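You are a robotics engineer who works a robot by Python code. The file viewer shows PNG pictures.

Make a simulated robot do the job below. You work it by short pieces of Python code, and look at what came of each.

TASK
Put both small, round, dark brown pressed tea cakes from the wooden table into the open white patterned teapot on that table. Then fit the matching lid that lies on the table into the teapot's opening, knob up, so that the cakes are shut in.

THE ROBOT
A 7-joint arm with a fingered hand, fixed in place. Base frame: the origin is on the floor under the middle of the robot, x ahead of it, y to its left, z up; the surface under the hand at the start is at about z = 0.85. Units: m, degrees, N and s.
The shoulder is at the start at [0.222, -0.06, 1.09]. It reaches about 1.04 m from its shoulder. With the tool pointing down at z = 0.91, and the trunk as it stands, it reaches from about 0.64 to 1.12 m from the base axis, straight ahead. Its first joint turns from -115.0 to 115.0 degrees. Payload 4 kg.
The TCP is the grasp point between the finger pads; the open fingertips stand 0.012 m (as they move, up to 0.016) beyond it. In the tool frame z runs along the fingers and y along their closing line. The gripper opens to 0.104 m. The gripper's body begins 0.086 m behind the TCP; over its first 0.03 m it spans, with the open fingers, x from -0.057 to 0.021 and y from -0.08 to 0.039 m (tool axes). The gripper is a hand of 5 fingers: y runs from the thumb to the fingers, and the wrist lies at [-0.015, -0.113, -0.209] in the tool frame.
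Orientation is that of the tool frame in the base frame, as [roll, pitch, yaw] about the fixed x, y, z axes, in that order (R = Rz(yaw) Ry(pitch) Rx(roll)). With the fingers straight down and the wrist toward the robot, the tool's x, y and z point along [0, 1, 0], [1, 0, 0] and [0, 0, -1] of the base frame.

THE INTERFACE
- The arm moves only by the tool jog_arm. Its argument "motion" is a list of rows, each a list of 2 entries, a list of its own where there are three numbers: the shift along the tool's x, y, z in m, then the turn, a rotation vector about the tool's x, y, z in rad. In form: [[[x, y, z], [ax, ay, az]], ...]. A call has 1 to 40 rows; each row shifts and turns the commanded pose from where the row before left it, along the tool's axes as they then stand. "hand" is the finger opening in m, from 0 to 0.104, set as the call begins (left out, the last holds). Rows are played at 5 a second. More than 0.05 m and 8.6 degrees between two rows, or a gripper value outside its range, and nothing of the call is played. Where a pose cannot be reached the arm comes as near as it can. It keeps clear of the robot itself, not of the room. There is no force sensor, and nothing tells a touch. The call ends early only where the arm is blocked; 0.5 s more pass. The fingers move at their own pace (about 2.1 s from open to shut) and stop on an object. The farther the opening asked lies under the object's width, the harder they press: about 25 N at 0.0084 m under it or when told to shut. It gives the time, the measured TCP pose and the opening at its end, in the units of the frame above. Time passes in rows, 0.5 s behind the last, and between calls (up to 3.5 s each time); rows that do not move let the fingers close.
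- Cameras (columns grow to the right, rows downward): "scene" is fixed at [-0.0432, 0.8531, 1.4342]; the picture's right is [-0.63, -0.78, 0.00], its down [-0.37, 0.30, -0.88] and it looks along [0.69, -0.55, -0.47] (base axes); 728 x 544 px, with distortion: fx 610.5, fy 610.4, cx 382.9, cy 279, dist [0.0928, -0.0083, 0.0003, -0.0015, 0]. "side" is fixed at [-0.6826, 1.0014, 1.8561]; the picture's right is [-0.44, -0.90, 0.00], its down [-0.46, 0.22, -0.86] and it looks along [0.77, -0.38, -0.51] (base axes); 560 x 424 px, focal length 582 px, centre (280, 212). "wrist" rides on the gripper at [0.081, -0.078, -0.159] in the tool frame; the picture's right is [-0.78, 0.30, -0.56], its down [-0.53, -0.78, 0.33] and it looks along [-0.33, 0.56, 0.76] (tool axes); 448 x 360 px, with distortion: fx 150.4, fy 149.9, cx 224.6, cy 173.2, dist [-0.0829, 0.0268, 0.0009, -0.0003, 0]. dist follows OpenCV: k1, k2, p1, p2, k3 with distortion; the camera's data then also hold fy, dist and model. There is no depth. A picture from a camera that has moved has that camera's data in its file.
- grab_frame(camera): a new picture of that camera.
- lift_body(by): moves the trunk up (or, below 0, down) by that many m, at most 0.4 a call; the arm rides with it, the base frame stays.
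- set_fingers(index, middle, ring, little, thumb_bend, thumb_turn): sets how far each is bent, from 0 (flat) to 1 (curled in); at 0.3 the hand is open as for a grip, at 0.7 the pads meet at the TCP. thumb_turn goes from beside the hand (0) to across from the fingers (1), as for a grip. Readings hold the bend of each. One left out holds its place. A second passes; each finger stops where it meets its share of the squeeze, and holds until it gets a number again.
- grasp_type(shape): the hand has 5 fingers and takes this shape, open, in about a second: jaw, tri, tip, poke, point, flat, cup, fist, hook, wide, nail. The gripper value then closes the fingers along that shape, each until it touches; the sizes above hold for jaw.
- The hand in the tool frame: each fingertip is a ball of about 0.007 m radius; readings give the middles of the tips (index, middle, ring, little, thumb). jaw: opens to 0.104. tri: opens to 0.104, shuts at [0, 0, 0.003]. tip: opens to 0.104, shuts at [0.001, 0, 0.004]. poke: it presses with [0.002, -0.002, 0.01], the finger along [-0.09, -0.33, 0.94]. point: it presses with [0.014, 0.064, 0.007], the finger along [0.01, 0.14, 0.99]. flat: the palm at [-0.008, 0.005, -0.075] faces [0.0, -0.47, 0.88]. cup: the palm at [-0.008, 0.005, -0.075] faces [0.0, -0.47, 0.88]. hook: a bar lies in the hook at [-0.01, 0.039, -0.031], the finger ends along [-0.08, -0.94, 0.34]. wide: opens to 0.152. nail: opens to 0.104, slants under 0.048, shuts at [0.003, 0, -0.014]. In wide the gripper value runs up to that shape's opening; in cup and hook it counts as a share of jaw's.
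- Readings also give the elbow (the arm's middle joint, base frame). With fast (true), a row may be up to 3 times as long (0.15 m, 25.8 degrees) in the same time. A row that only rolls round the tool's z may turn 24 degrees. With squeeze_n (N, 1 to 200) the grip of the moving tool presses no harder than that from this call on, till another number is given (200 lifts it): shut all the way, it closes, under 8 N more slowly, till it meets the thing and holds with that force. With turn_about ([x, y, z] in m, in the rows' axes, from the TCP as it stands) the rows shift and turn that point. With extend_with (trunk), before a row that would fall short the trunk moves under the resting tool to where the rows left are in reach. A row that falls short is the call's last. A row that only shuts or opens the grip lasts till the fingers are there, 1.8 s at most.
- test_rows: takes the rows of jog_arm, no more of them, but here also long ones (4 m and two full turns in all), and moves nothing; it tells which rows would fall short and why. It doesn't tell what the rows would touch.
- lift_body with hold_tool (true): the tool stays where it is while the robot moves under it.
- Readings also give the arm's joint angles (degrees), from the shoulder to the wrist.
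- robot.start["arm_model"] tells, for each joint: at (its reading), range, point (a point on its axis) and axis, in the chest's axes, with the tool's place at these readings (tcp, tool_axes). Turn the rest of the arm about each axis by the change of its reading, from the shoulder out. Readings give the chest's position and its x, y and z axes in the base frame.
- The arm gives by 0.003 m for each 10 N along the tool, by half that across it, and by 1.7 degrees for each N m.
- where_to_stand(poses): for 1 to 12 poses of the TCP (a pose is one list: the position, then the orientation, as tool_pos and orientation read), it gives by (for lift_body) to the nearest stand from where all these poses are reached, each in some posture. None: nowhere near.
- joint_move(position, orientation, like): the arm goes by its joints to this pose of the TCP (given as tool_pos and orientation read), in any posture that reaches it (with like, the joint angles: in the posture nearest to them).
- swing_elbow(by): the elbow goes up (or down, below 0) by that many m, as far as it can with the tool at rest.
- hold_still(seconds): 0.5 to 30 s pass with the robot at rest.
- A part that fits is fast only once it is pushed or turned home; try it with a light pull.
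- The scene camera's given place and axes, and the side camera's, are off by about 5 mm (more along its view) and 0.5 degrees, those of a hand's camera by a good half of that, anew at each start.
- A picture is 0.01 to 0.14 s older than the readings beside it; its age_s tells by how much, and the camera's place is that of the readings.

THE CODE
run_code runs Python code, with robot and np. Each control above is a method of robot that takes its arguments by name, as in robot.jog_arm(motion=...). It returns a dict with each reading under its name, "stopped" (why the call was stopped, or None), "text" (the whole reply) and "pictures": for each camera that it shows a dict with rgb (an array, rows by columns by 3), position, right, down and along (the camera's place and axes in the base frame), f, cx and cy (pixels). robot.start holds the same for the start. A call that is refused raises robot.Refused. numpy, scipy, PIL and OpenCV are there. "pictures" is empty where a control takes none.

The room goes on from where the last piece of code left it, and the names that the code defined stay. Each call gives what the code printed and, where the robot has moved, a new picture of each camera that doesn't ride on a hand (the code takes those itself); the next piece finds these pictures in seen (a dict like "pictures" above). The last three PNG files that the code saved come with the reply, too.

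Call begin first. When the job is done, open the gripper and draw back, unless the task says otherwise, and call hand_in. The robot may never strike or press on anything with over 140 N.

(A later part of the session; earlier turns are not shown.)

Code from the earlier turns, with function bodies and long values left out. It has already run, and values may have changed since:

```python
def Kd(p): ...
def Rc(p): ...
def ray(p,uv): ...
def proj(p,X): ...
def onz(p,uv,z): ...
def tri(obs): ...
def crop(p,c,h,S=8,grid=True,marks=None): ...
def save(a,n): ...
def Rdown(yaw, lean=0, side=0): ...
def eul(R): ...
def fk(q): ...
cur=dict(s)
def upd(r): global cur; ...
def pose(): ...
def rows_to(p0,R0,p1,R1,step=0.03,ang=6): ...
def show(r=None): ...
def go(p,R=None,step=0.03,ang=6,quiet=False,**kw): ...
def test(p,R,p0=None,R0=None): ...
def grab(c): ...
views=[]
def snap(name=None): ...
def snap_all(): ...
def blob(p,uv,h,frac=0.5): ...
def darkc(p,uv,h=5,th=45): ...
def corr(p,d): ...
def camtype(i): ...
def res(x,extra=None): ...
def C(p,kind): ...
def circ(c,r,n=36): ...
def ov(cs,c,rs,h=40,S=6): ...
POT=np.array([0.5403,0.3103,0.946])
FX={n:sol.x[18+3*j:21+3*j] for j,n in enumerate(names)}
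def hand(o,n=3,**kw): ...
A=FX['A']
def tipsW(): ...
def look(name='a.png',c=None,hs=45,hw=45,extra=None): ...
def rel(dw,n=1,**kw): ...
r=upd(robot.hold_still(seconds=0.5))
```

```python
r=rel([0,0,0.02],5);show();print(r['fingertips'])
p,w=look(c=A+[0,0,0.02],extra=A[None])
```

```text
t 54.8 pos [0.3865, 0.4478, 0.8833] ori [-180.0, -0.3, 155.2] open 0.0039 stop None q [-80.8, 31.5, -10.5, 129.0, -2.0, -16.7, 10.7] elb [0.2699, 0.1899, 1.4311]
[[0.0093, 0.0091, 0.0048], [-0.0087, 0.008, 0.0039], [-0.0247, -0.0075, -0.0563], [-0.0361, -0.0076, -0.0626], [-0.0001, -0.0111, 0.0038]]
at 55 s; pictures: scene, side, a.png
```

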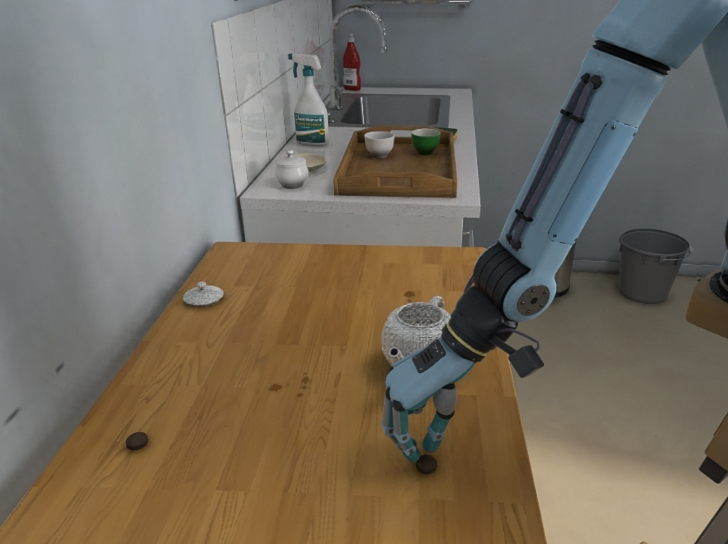

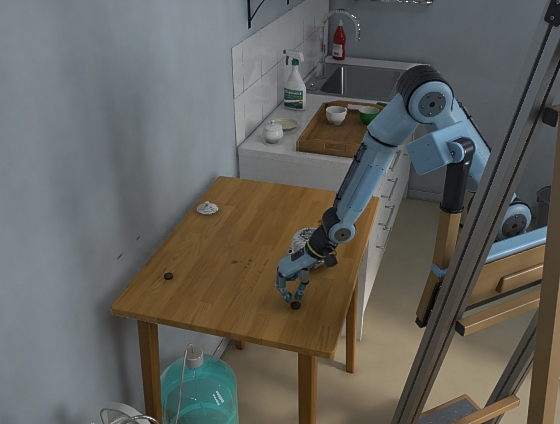

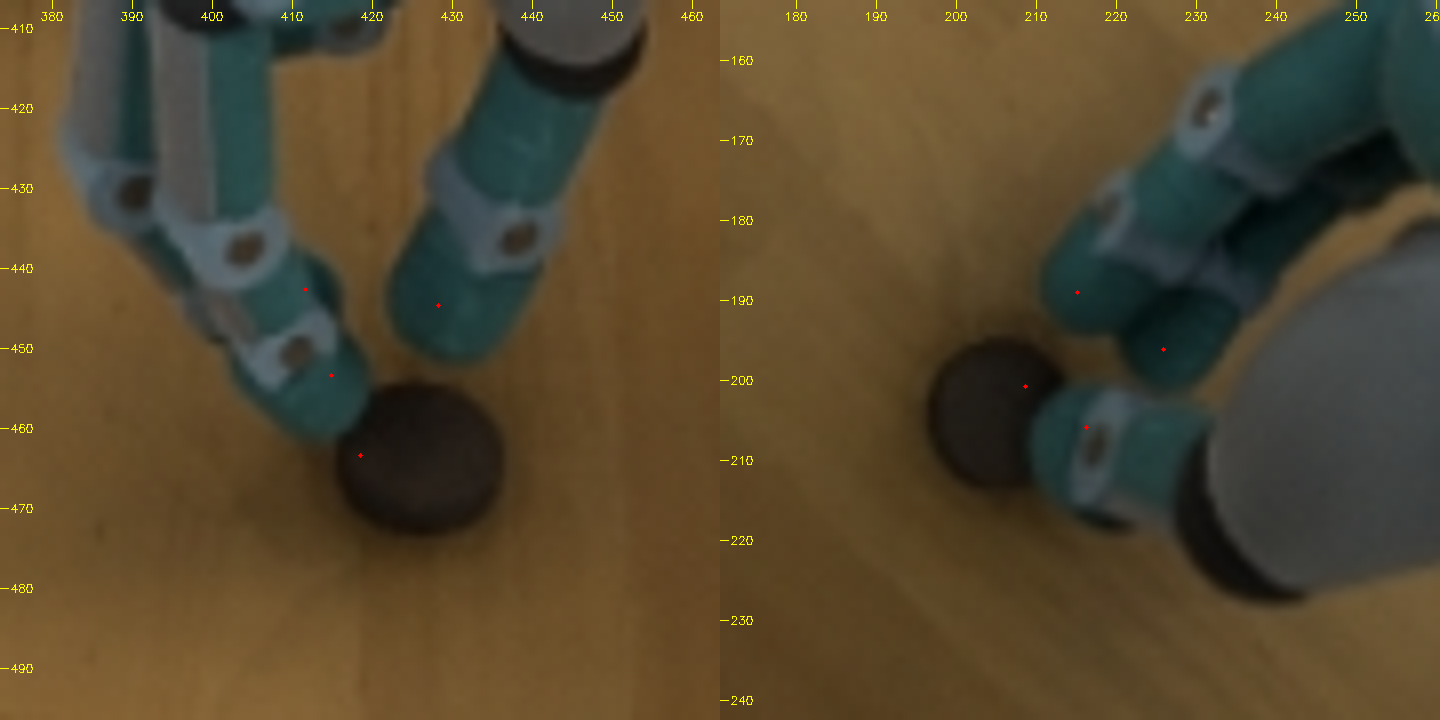

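```python
r=rel([0,0,0.02],2)
r=upd(robot.grasp_type(shape='nail')); hand(0.04); show(); print(cur['fingertips'])
p=grab('scene');w=snap()
ua=blob(p,(426,464),16,0.4);A2=onz(C(p,'scene'),ua,0.8523)
uw=blob(w,proj(C(w,'wrist'),A2)[0],14,0.4)
print(A2,onz(C(w,'wrist'),uw,0.8523),tri([(C(p,'scene'),ua),(C(w,'wrist'),uw)]))
p,w=look(c=A2+[0,0,0.03],extra=A2[None])
```

```text
t 58.7 pos [0.3851, 0.4491, 0.9023] ori [-180.0, -0.3, 155.1] open 0.0419 stop None q [-81.1, 28.9, -10.8, 128.9, -1.8, -14.0, 10.3] elb [0.2699, 0.1761, 1.4407]
[[0.0021, 0.0269, -0.0145], [-0.0085, -0.0048, -0.0465], [-0.0249, -0.0066, -0.0552], [-0.0359, -0.0087, -0.0627], [0.0006, -0.0276, -0.0151]]
[0.37922394 0.4434049  0.8523    ] [0.37885811 0.44248691 0.8523    ] (array([0.37960892, 0.44273761, 0.85131751]), [array([0.2, 0.2]), array([ 0.2, -0.1])])
at 59 s; pictures: scene, side, a.png
```

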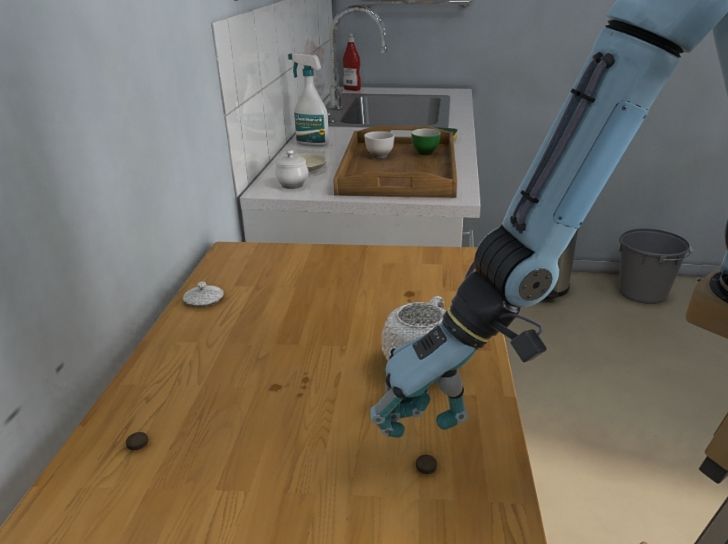

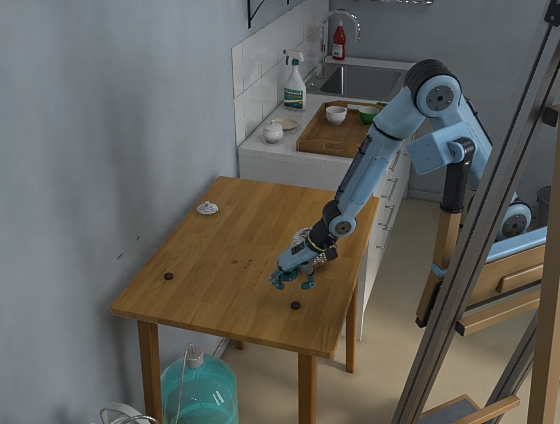

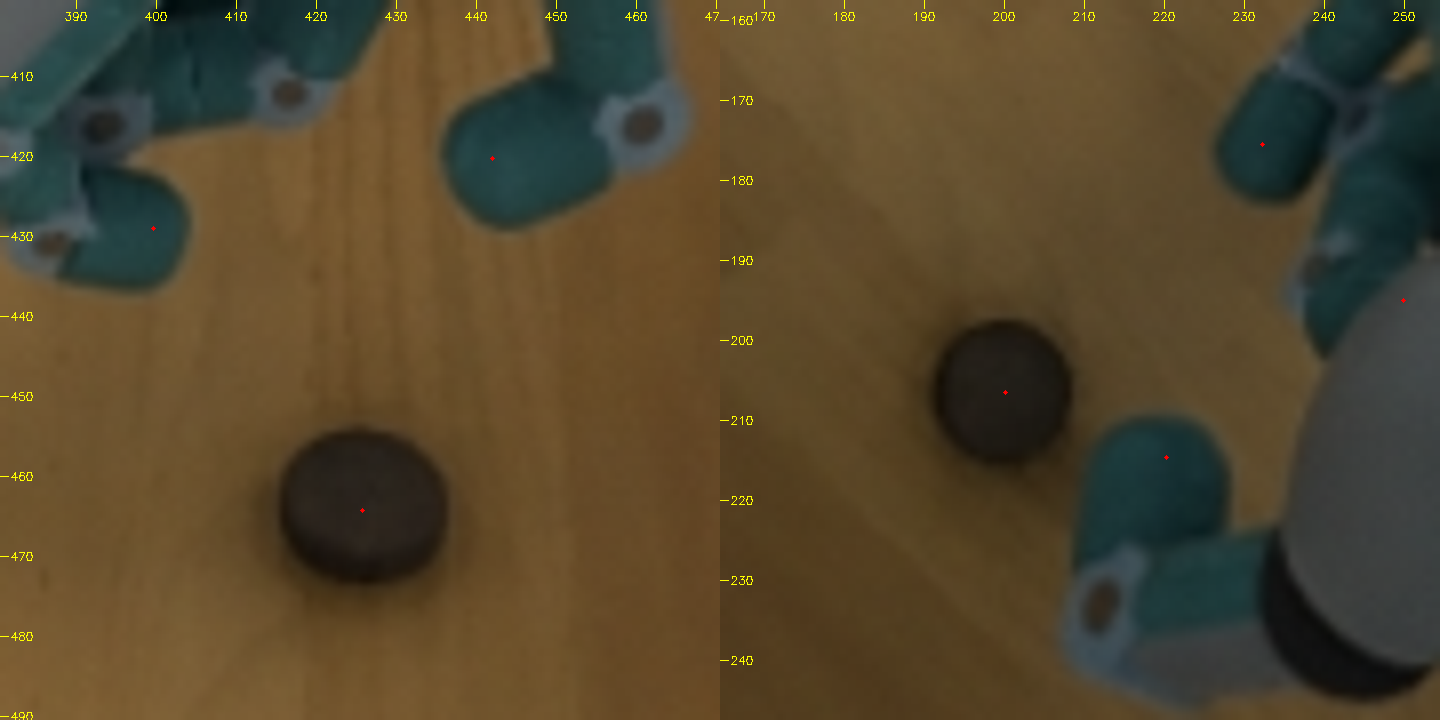

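```python
A2=np.array([0.3792,0.4430,0.8523])
R=Rdown(155)
off=R.apply([0.002,-0.0005,0]);tgt=A2-off
go([tgt[0],tgt[1],0.868],R,step=0.01)
go([tgt[0],tgt[1],0.853],R,step=0.005)
def down_to_contact(zmin,dz=0.002):
    z=pose()[0][2];zc=z
    while zc>zmin:
        r=rel([0,0,-dz]);zc-=dz
        print(round(zc,4),r['tool_pos'],r['orientation'],r['opening'],r['stopped'],[r['fingertips'][k] for k in (0,4)])
        if r['tool_pos'][2]-zc>0.0018 or r['stopped']: break
    return r['tool_pos'][2]-zc
print(down_to_contact(0.839))
p,w=look(c=A2+[0,0,0.01],extra=A2[None])
```

```text
t 60.0 pos [0.3814, 0.4418, 0.8672] ori [-179.7, 0.1, 155.0] open 0.0416 stop None q [-81.6, 33.2, -10.8, 130.1, -0.7, -19.2, 10.1] elb [0.2662, 0.2003, 1.4236]
t 61.2 pos [0.3824, 0.4436, 0.8535] ori [179.7, -0.2, 155.1] open 0.0416 stop None q [-80.0, 35.1, -8.9, 130.0, 1.1, -21.8, 8.3] elb [0.277, 0.2117, 1.4141]
0.8515 [0.383, 0.4434, 0.8528] [179.7, -0.2, 155.1] 0.0416 None [[0.001, 0.0281, -0.0147], [0.0006, -0.0276, -0.0151]]
0.8495 [0.3824, 0.4425, 0.8501] [179.7, -0.2, 155.1] 0.0416 None [[0.001, 0.0281, -0.0147], [0.0006, -0.0276, -0.0151]]
0.8475 [0.3816, 0.444, 0.8475] [179.7, -0.2, 155.1] 0.0416 None [[0.001, 0.0281, -0.0147], [0.0006, -0.0276, -0.0151]]
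0.8455 [0.3819, 0.4428, 0.8459] [179.7, -0.2, 155.1] 0.0416 None [[0.001, 0.0281, -0.0147], [0.0006, -0.0276, -0.0151]]
0.8435 [0.3817, 0.4426, 0.8435] [179.7, -0.2, 155.1] 0.0416 None [[0.001, 0.0281, -0.0147], [0.0006, -0.0276, -0.0151]]
0.8415 [0.3823, 0.4408, 0.8425] [179.6, -0.1, 155.0] 0.0414 None [[0.0026, 0.0271, -0.0136], [0.0006, -0.0276, -0.0151]]
0.8395 [0.3817, 0.4419, 0.8429] [179.5, -0.2, 155.0] 0.0407 None [[0.0011, 0.0265, -0.0137], [0.0006, -0.0276, -0.0151]]
0.0033999999999999586
at 66 s; pictures: scene, side, a.png
```

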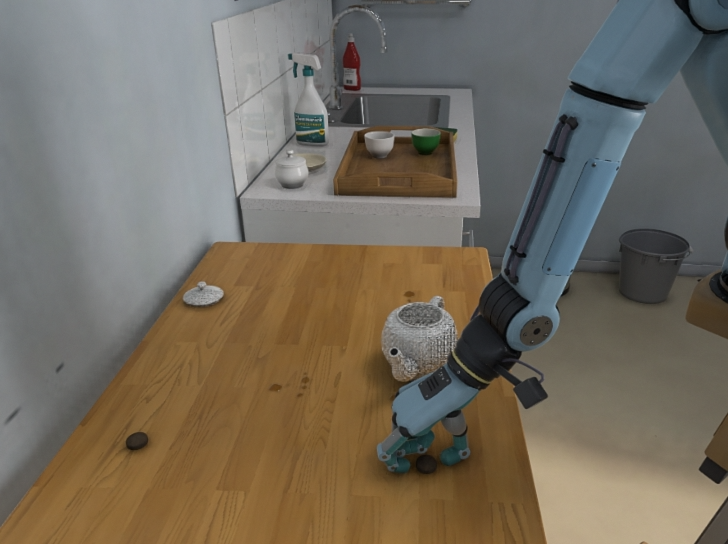

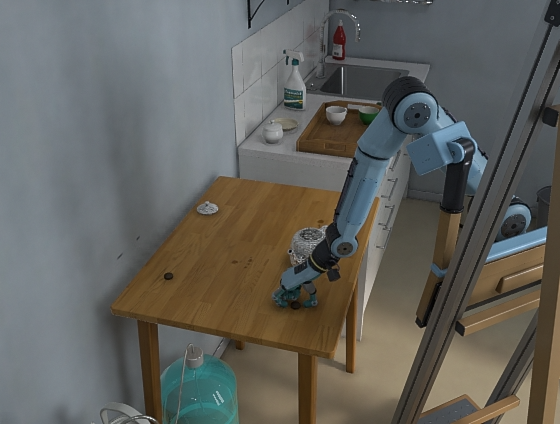

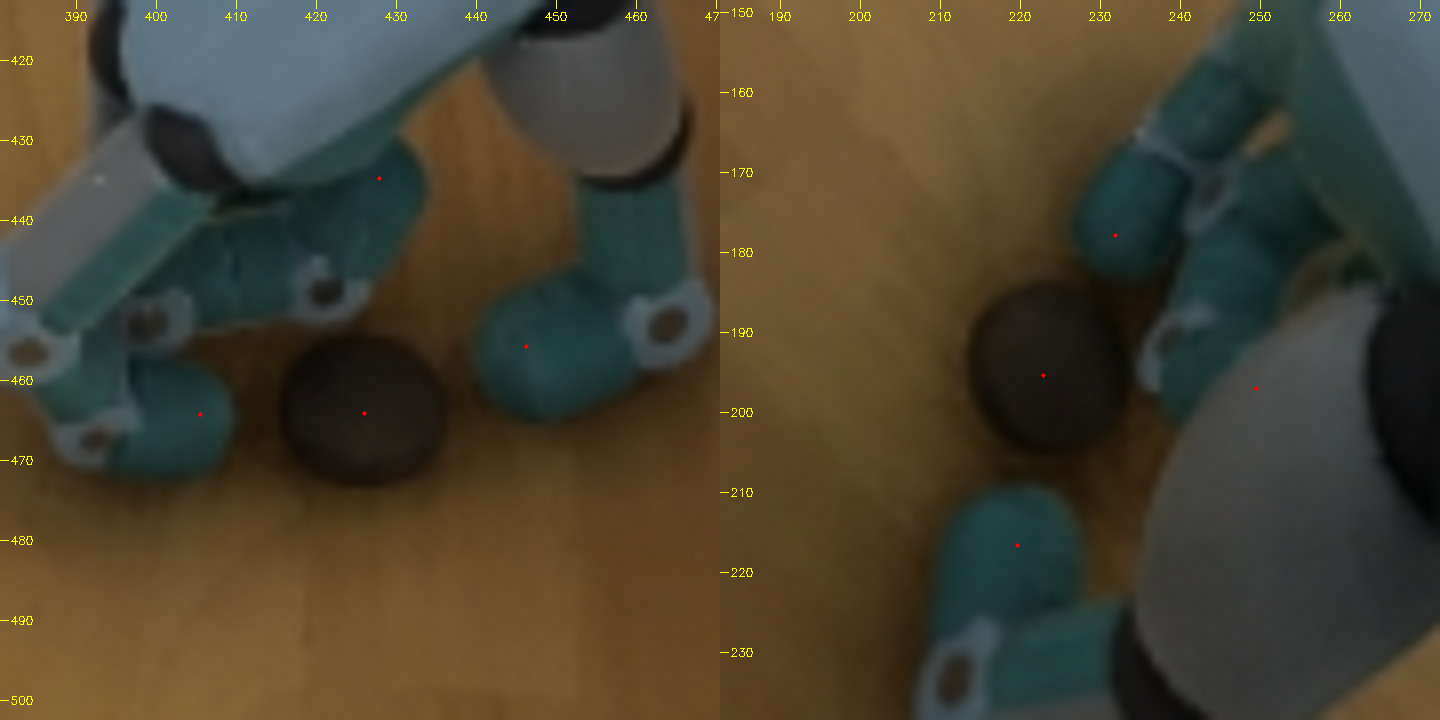

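```python
r=rel([-0.0005,0.0003,0.0018]);show()
r=hand(0.0,n=6,squeeze_n=5);show();print(r['fingertips'])
r=upd(robot.hold_still(seconds=0.5));show();print(r['fingertips'])
p,w=look(c=A2+[0,0,0.01],extra=A2[None])
```

```text
t 66.3 pos [0.3825, 0.4423, 0.8438] ori [179.4, -0.4, 154.9] open 0.0394 stop None q [-79.0, 36.5, -7.8, 130.1, 2.0, -23.7, 7.3] elb [0.2807, 0.2166, 1.4065]
t 68.4 pos [0.3817, 0.4422, 0.8429] ori [179.7, -0.3, 155.0] open 0.0199 stop None q [-79.0, 36.5, -7.8, 130.1, 2.0, -23.4, 7.3] elb [0.2807, 0.2166, 1.4065]
[[0.0036, 0.0159, -0.0135], [-0.0095, -0.0039, -0.0545], [-0.0253, -0.007, -0.0612], [-0.0358, -0.0077, -0.0677], [0.0027, -0.0188, -0.0156]]
t 68.9 pos [0.3817, 0.4422, 0.8429] ori [179.7, -0.3, 155.0] open 0.0199 stop None q [-79.0, 36.5, -7.8, 130.1, 2.0, -23.4, 7.3] elb [0.2807, 0.2166, 1.4065]
[[0.0036, 0.0159, -0.0135], [-0.009, -0.0031, -0.0576], [-0.0255, -0.0058, -0.0636], [-0.0367, -0.006, -0.0685], [0.0027, -0.0188, -0.0156]]
at 69 s; pictures: scene, side, a.png
```

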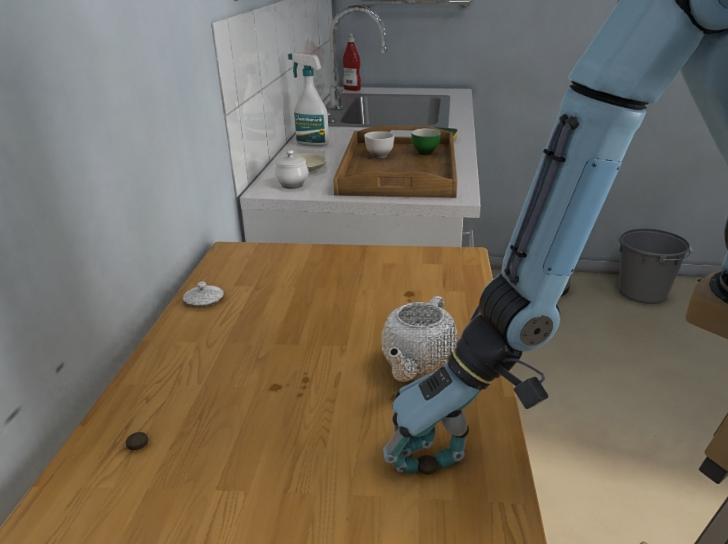

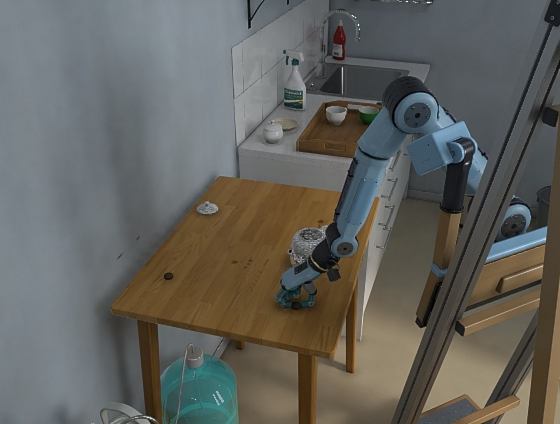

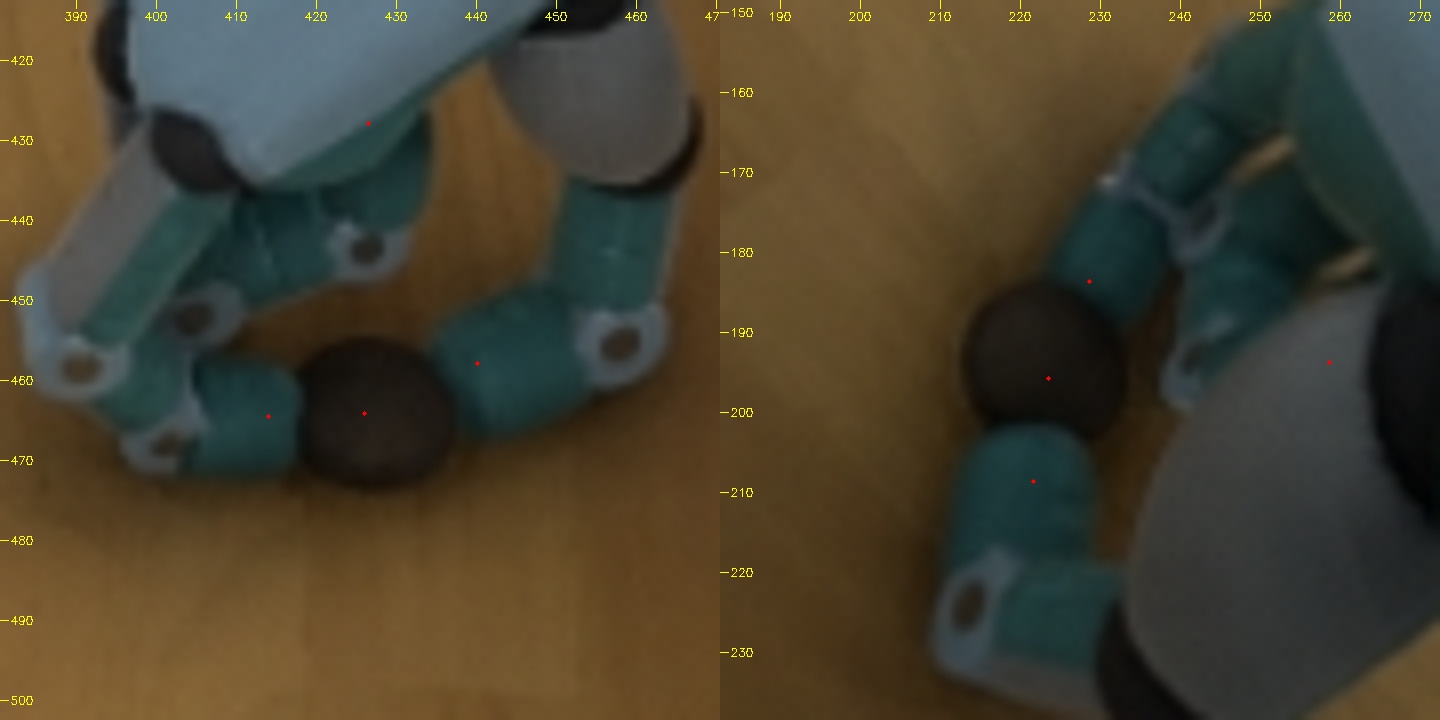

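```python
r=rel([0,0,0.024],4);show();print(r['fingertips'])
r=upd(robot.hold_still(seconds=1));show();print(r['fingertips'])
p,w=look(c=A2+[0,0,0.02],extra=A2[None])
```

```text
t 70.2 pos [0.3806, 0.4439, 0.8652] ori [179.7, -0.2, 155.0] open 0.0206 stop None q [-79.5, 33.1, -8.3, 130.4, 2.4, -20.3, 6.7] elb [0.2775, 0.1996, 1.4246]
[[0.0032, 0.0169, -0.0127], [-0.0086, -0.0032, -0.0534], [-0.0255, -0.0055, -0.0608], [-0.0362, -0.0074, -0.0677], [0.0027, -0.0188, -0.0156]]
t 71.2 pos [0.3806, 0.4438, 0.8652] ori [179.7, -0.2, 155.0] open 0.0206 stop None q [-79.5, 33.1, -8.3, 130.4, 2.3, -20.2, 6.7] elb [0.2775, 0.1996, 1.4246]
[[0.0032, 0.0169, -0.0127], [-0.0086, -0.0032, -0.0534], [-0.0255, -0.0055, -0.0608], [-0.0362, -0.0074, -0.0677], [0.0027, -0.0188, -0.0156]]
at 71 s; pictures: scene, side, a.png
```

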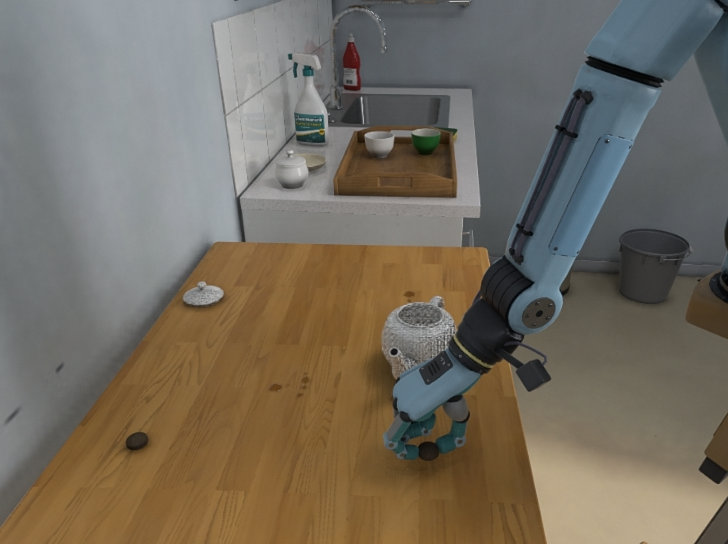

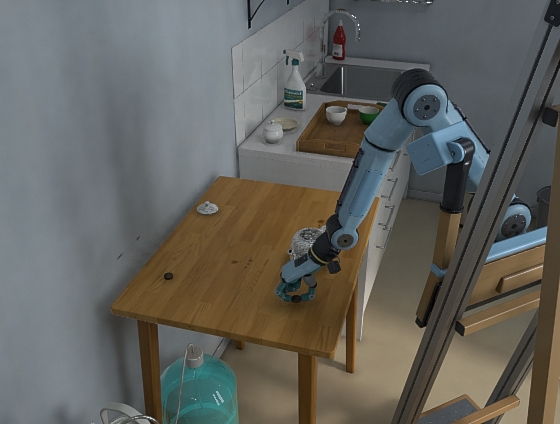

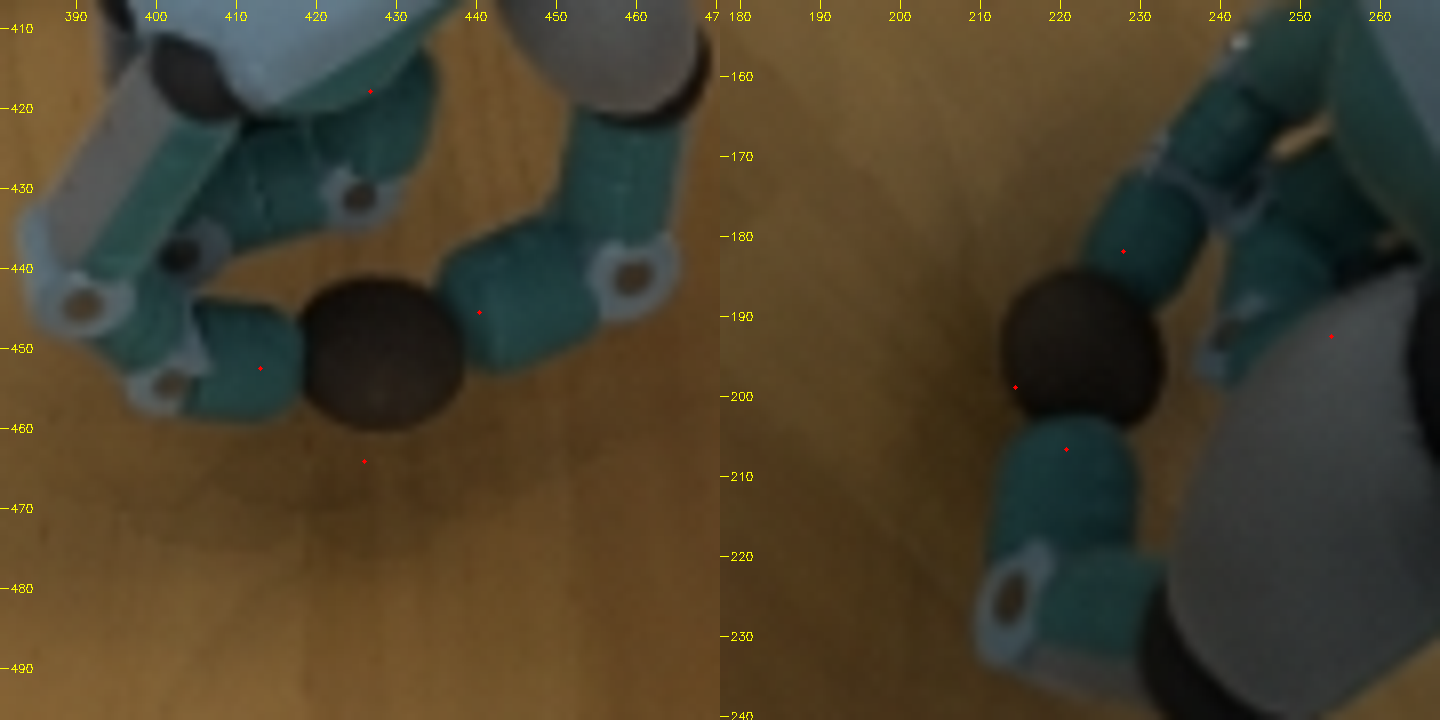

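```python
p0,_=pose()
go([p0[0],p0[1],0.995],step=0.012)
R=Rdown(140);off=R.apply([0.003,-0.001,0]);tgt=POT-off
go([tgt[0],tgt[1],0.995],R,step=0.015,ang=3)
go([tgt[0],tgt[1],0.962],R,step=0.008)
p,w=look(c=POT+[0,0,0.015],extra=circ(POT,0.032,16),hs=60,hw=60)
```

```text
t 73.8 pos [0.3816, 0.4426, 0.996] ori [179.7, -0.2, 155.0] open 0.0201 stop None q [-85.2, 16.9, -14.8, 127.7, 4.4, -1.2, 3.1] elb [0.2421, 0.0975, 1.4831]
t 77.1 pos [0.545, 0.3082, 0.9958] ori [-180.0, 0.4, 139.9] open 0.0209 stop None q [-40.4, 12.9, 6.7, 133.2, -6.9, -3.0, 3.3] elb [0.3199, 0.0315, 1.4913]
t 78.6 pos [0.5406, 0.309, 0.9615] ori [-179.9, -0.1, 139.9] open 0.0209 stop None q [-42.8, 16.9, 4.3, 134.8, -5.7, -8.7, 2.5] elb [0.337, 0.0521, 1.4832]
at 79 s; pictures: scene, side, a.png
```

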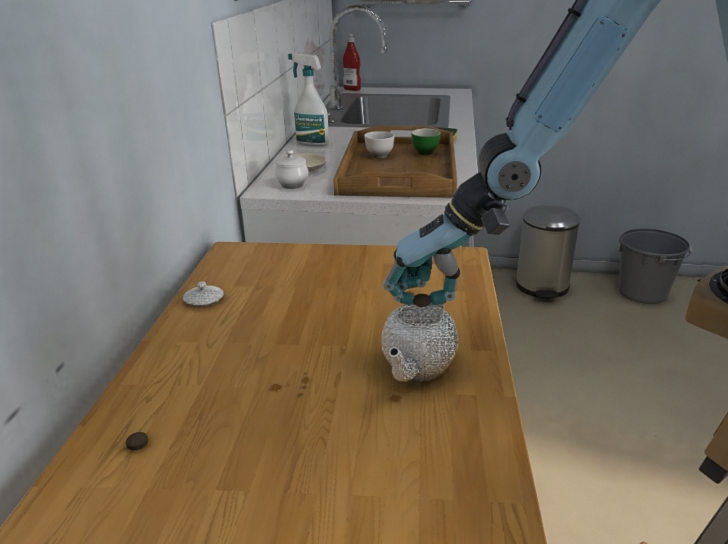

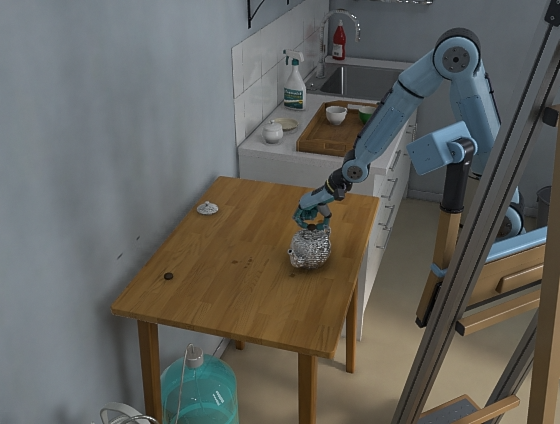

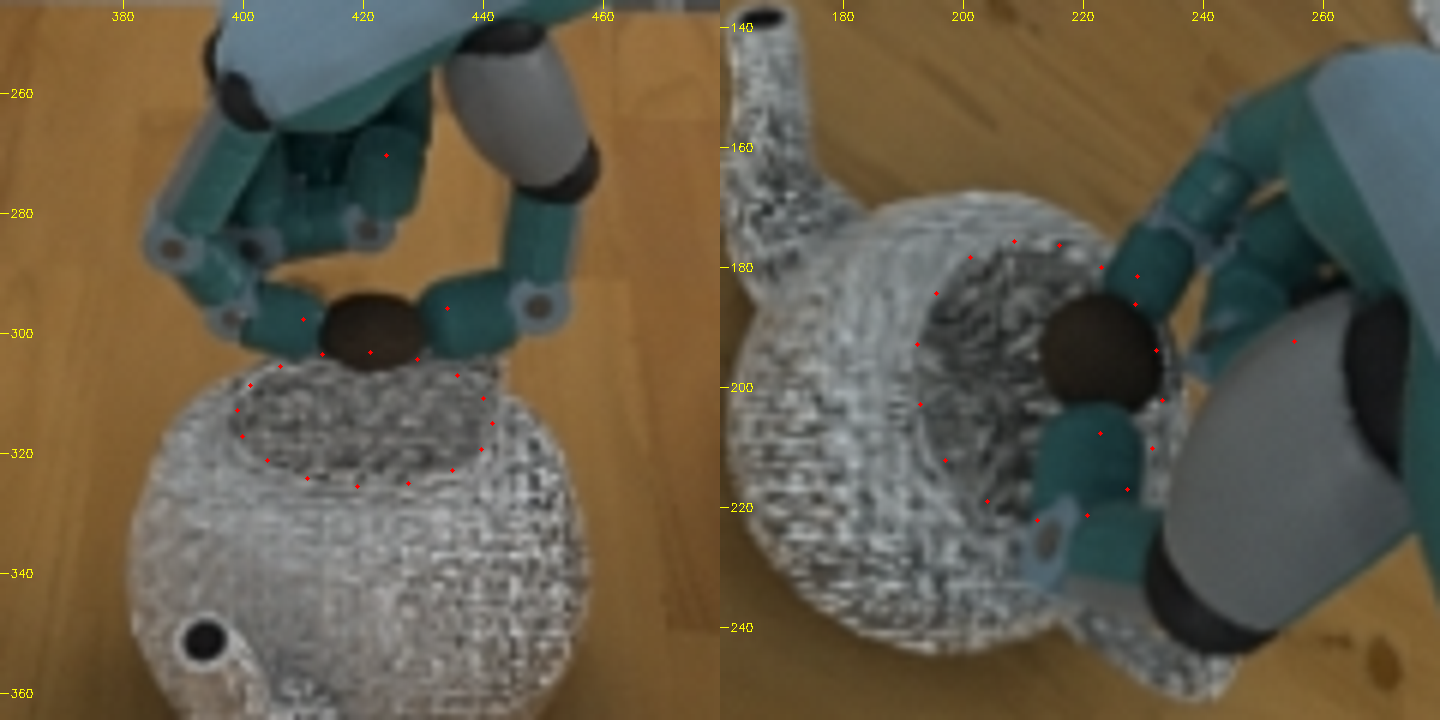

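```python
go([tgt[0],tgt[1],0.946],R,step=0.005)
r=hand(0.038,n=5);show()
r=upd(robot.hold_still(seconds=0.5))
go([tgt[0],tgt[1],1.0],R,step=0.015)
# view straight down into the pot
def cam_over(xy,z,R):
    return np.array([xy[0],xy[1],0])-R.apply([0.081,-0.078,-0.159])*[1,1,0]+[0,0,z]
R2=Rdown(135,-10,0)
go(cam_over(POT,1.0,R2),R2)
w=snap();save(crop(w,proj(C(w,'wrist'),POT)[0],60,8),'a.png')
```

```text
t 79.8 pos [0.5447, 0.3115, 0.9473] ori [-179.9, 0.0, 140.0] open 0.021 stop None q [-43.3, 19.4, 3.6, 134.8, -5.4, -11.1, 2.0] elb [0.3513, 0.0635, 1.4766]
t 82.0 pos [0.5437, 0.311, 0.9456] ori [-179.9, -0.1, 140.0] open 0.0379 stop None q [-43.2, 19.3, 3.7, 134.9, -5.5, -11.2, 2.0] elb [0.3513, 0.0635, 1.4766]
t 83.8 pos [0.544, 0.3086, 0.9983] ori [180.0, -0.1, 140.0] open 0.0379 stop None q [-38.1, 12.3, 9.0, 133.1, -7.4, -2.2, 3.9] elb [0.3202, 0.024, 1.4949]
t 85.2 pos [0.6307, 0.2862, 1.0019] ori [-170.2, -0.1, 135.0] open 0.0379 stop None q [-23.5, 19.8, 16.6, 118.1, -7.9, 15.9, -0.1] elb [0.3812, 0.0208, 1.4747]
at 85 s; pictures: scene, side, a.png
```

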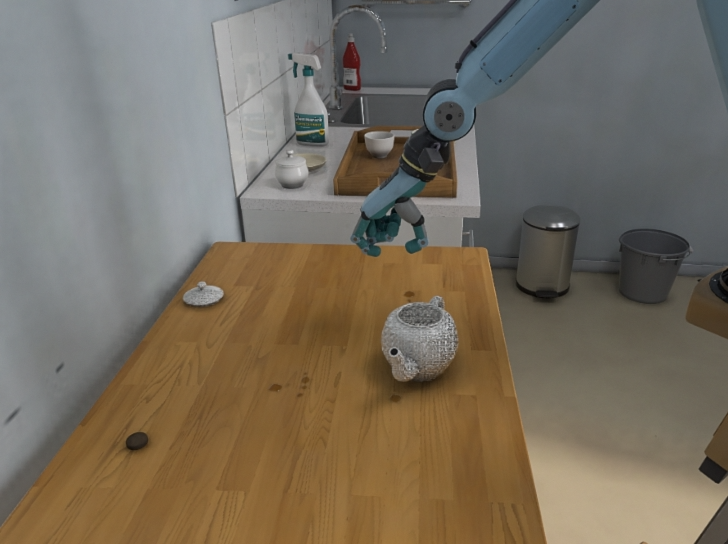

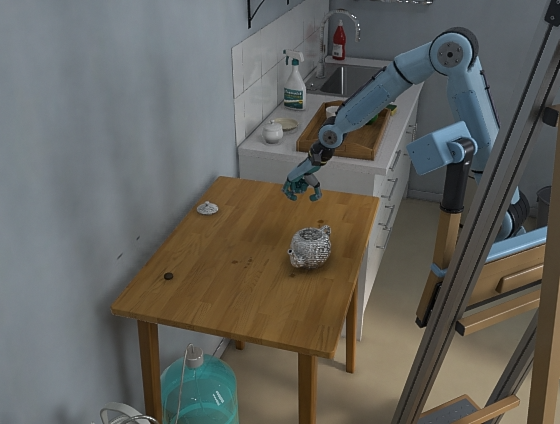

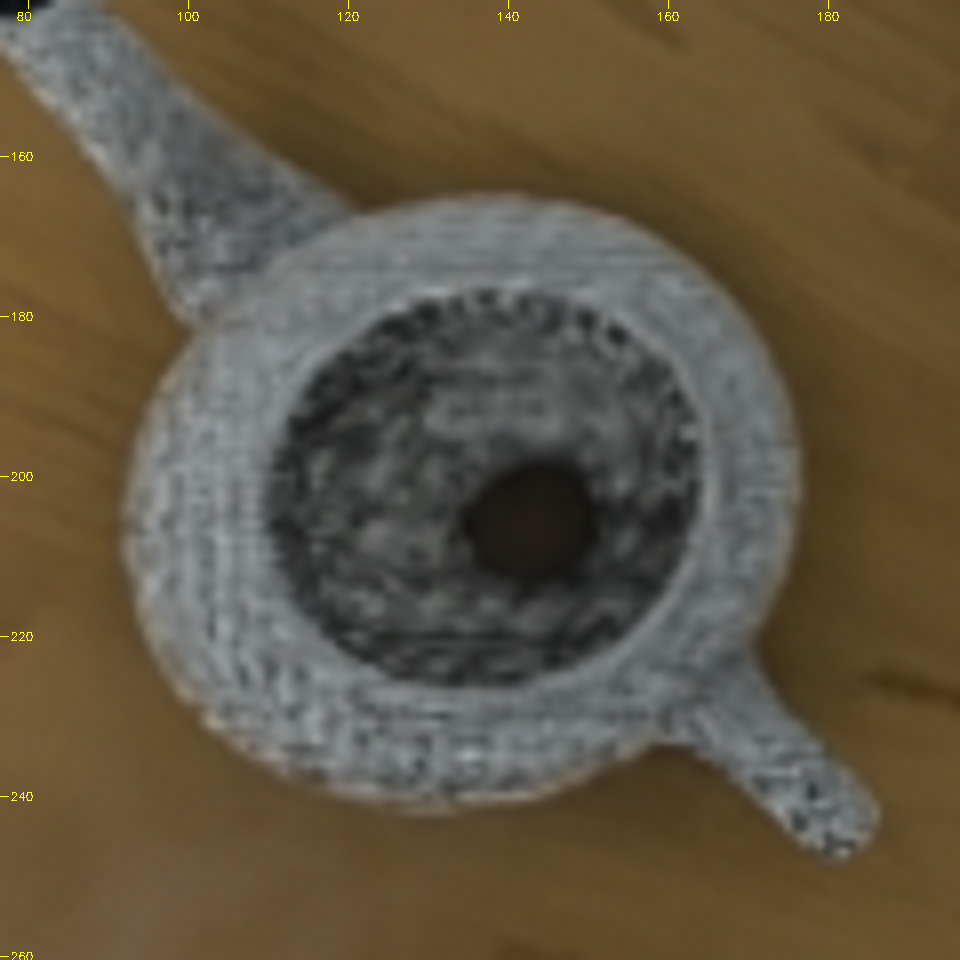

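```python
topview=views[-1]
B=FX['B'].copy()
def test_path(wps):
    p,R=pose();rows=[]
    for p1,R1 in wps:
        rows+=rows_to(p,R,p1,R1,0.045,8);p,R=np.array(p1,float),R1
    return robot.test_rows(motion=rows)['text']
for yaw in (145,150):
    RB=Rdown(yaw)
    print(test_path([([0.62,0.60,1.0],RB),([B[0],B[1],0.90],RB),([B[0],B[1],0.84],RB)]))
```

```text
every row is in reach
fingertips at the last pose, as now bent (base frame): [[0.668, 0.732, 0.853], [0.66, 0.701, 0.886], [0.671, 0.689, 0.894], [0.68, 0.682, 0.901], [0.639, 0.688, 0.854]]
every row is in reach
fingertips at the last pose, as now bent (base frame): [[0.666, 0.733, 0.853], [0.66, 0.701, 0.886], [0.673, 0.691, 0.894], [0.682, 0.684, 0.901], [0.64, 0.686, 0.854]]
at 85 s; pictures: scene, side
```

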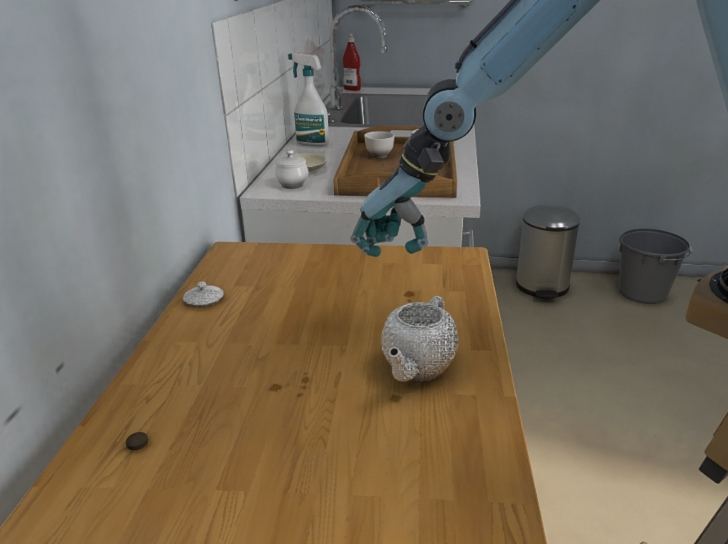

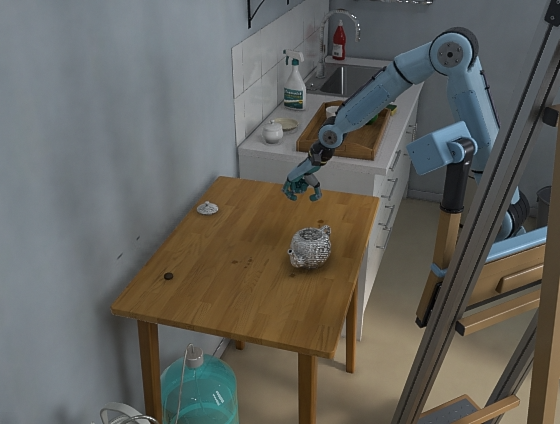

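```python
RB=Rdown(148)
go([0.62,0.60,1.0],RB,hand=0.040)
off=RB.apply([0.002,-0.0005,0]);tgt=B-off
go([tgt[0],tgt[1],0.92],RB,step=0.02)
go([tgt[0],tgt[1],0.875],RB,step=0.01)
p,w=look(c=B+[0,0,0.02],extra=B[None])
ub=blob(w,proj(C(w,'wrist'),B)[0],14,0.4);print(onz(C(w,'wrist'),ub,0.8523),B,tgt)
```

```text
t 88.8 pos [0.6202, 0.6017, 0.9993] ori [-179.8, 0.3, 148.1] open 0.0403 stop None q [-52.6, 43.1, 8.9, 78.8, -15.4, 22.0, 11.3] elb [0.4117, 0.1966, 1.3738]
t 90.8 pos [0.6556, 0.7062, 0.9193] ori [180.0, -0.2, 148.1] open 0.0403 stop None q [-56.1, 65.4, 9.5, 46.5, -15.2, 31.7, 9.5] elb [0.44, 0.277, 1.2287]
t 92.2 pos [0.6582, 0.7071, 0.8756] ori [180.0, -0.1, 148.1] open 0.0403 stop None q [-56.4, 68.7, 8.8, 46.3, -15.5, 28.5, 10.0] elb [0.4426, 0.2835, 1.2082]
[0.65291901 0.70745589 0.8523    ] [0.65373841 0.70822623 0.85223798] [0.65569946 0.70759042 0.85223798]
at 92 s; pictures: scene, side, a.png
```

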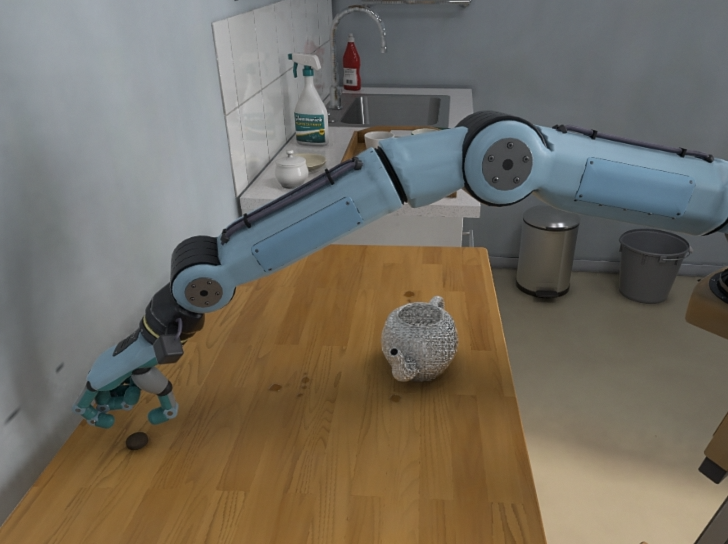

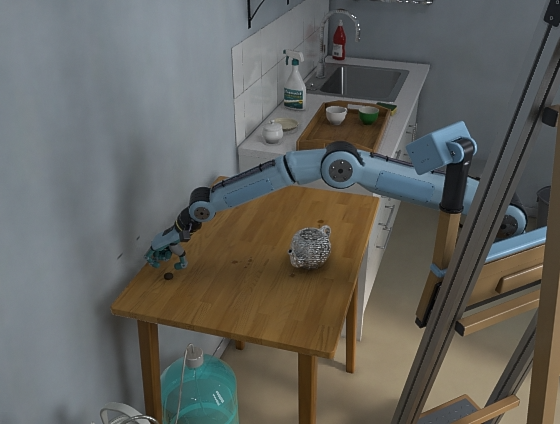

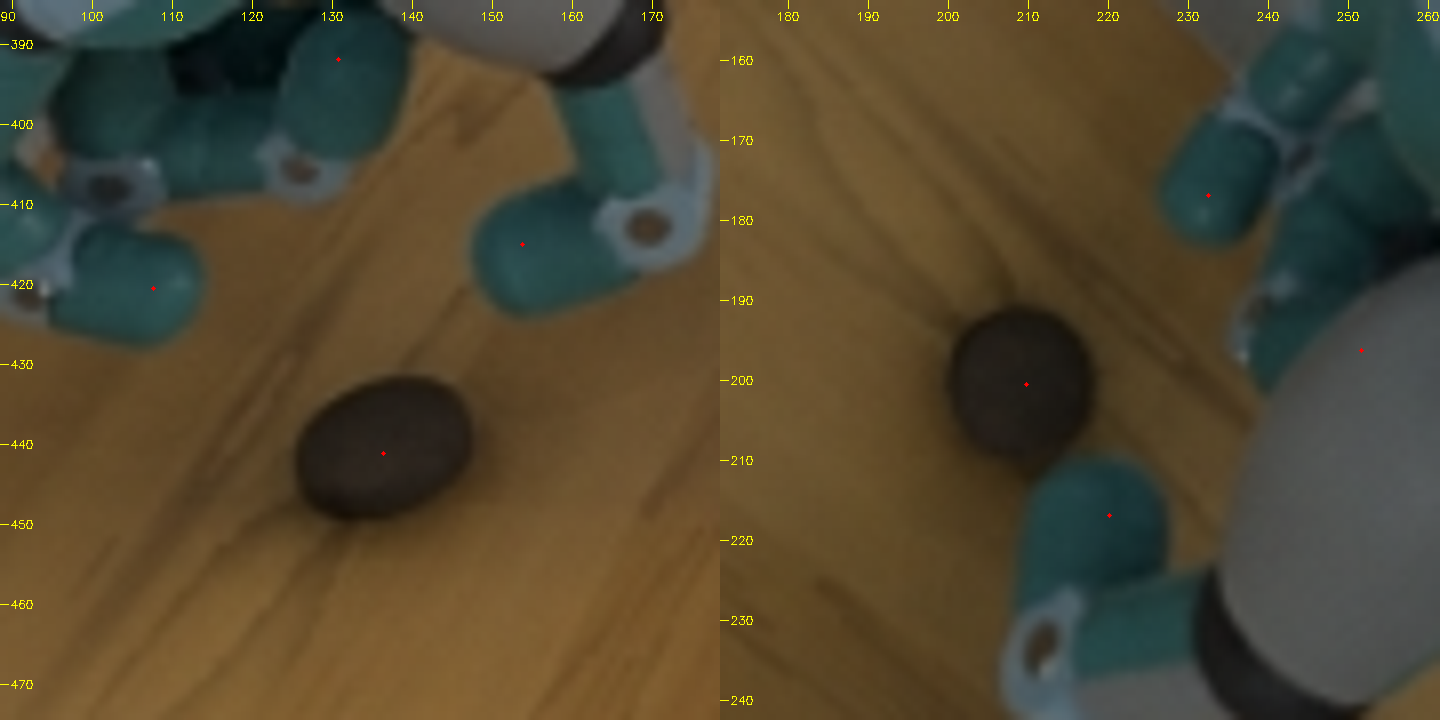

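```python
B=np.array([0.6533,0.7078,0.8523]);tgt=B-off
r=rel([-0.0018,0.0003,-0.024],4);show()
print(down_to_contact(0.8455))
p,w=look(c=B+[0,0,0.01],extra=B[None])
print(tgt,blob(w,proj(C(w,'wrist'),B)[0],14,0.4))
```

```text
t 93.4 pos [0.6557, 0.7084, 0.8507] ori [179.9, -0.1, 148.1] open 0.0403 stop None q [-56.7, 70.6, 8.2, 46.2, -15.6, 26.7, 10.4] elb [0.4412, 0.2866, 1.193]
0.8487 [0.655, 0.7086, 0.8484] [179.9, -0.1, 148.1] 0.0403 None [[0.0022, 0.0273, -0.0136], [0.0012, -0.0284, -0.0145]]
0.8467 [0.6549, 0.7093, 0.8478] [180.0, -0.1, 148.1] 0.0403 None [[0.0022, 0.0273, -0.0136], [0.0012, -0.0284, -0.0145]]
0.8447 [0.655, 0.7083, 0.8466] [180.0, -0.1, 148.1] 0.0403 None [[0.0022, 0.0273, -0.0136], [0.0012, -0.0284, -0.0145]]
0.0019000000000000128
[0.65526106 0.70716419 0.8523    ] [226.62817893 196.08980472]
at 95 s; pictures: scene, side, a.png
```

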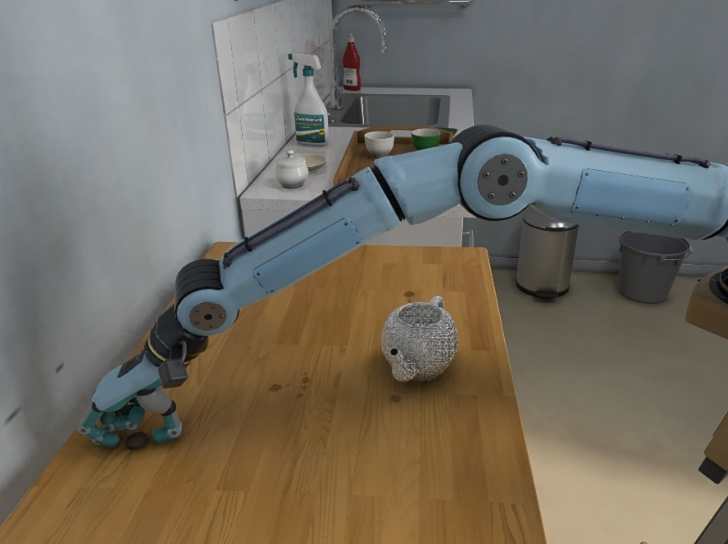

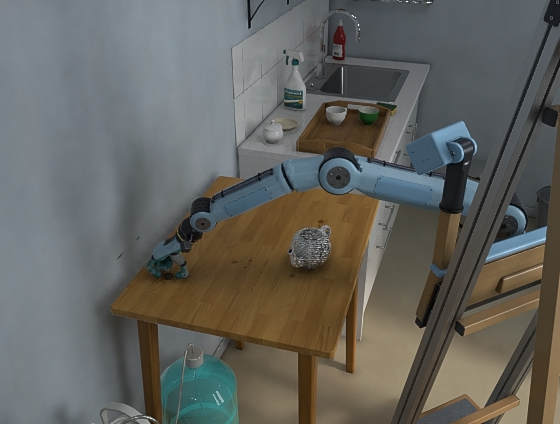

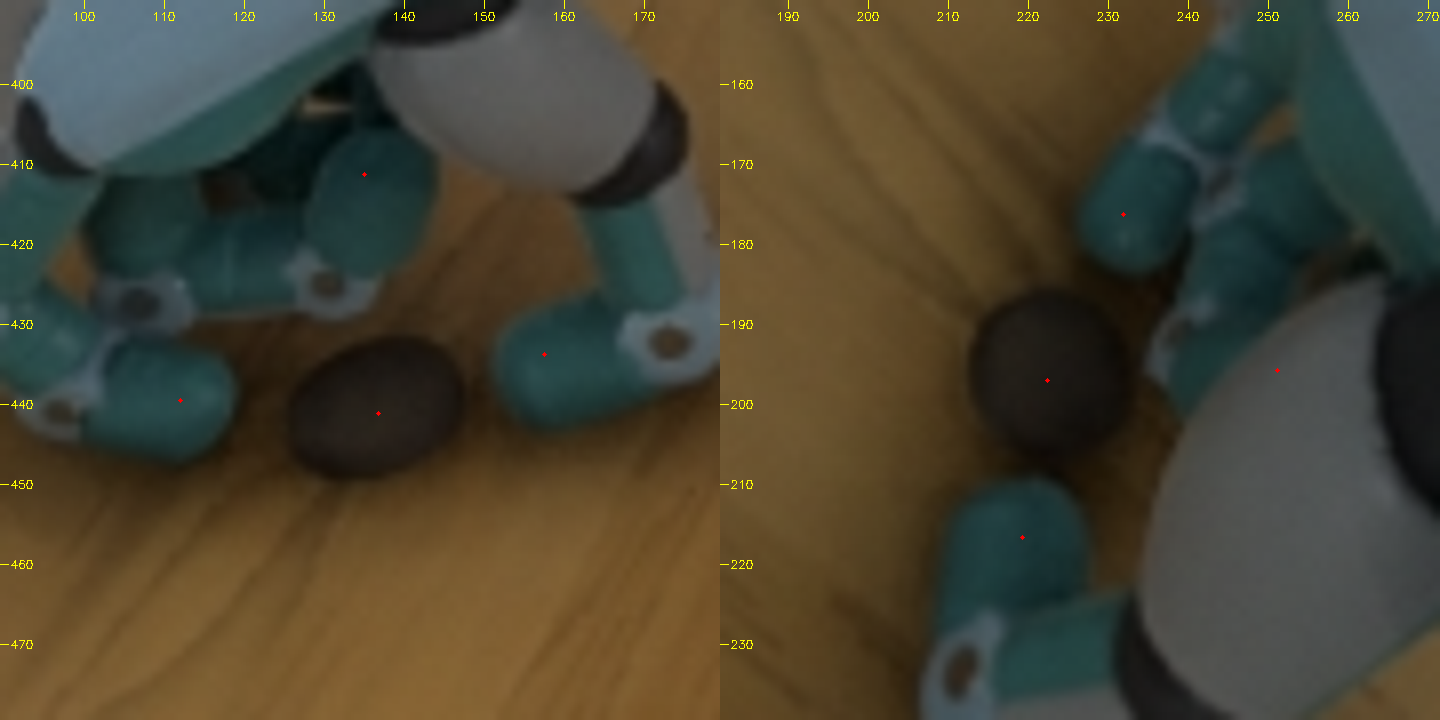

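```python
r=rel(RB.apply([0.0003,-0.001,0.001]));show()
for i in range(3):
    r=rel([0,0,-0.0015]);print(r['tool_pos'],r['orientation'],r['opening'],r['stopped'],[r['fingertips'][k] for k in (0,4)])
p,w=look(c=B+[0,0,0.01],extra=B[None])
```

```text
t 95.6 pos [0.6543, 0.7071, 0.8442] ori [179.9, -0.1, 148.1] open 0.0403 stop None q [-56.9, 70.8, 8.0, 46.9, -15.6, 25.8, 10.8] elb [0.4437, 0.2908, 1.1906]
[0.6545, 0.7075, 0.8435] [179.9, -0.1, 148.1] 0.0407 None [[0.0022, 0.0273, -0.0136], [0.0012, -0.0284, -0.0145]]
[0.6547, 0.7077, 0.8431] [179.9, -0.2, 148.1] 0.0407 None [[0.0022, 0.0273, -0.0136], [0.0012, -0.0284, -0.0145]]
[0.6537, 0.7078, 0.8433] [179.6, -0.1, 148.1] 0.0407 None [[0.0015, 0.0269, -0.014], [0.0005, -0.0272, -0.0145]]
at 97 s; pictures: scene, side, a.png
```

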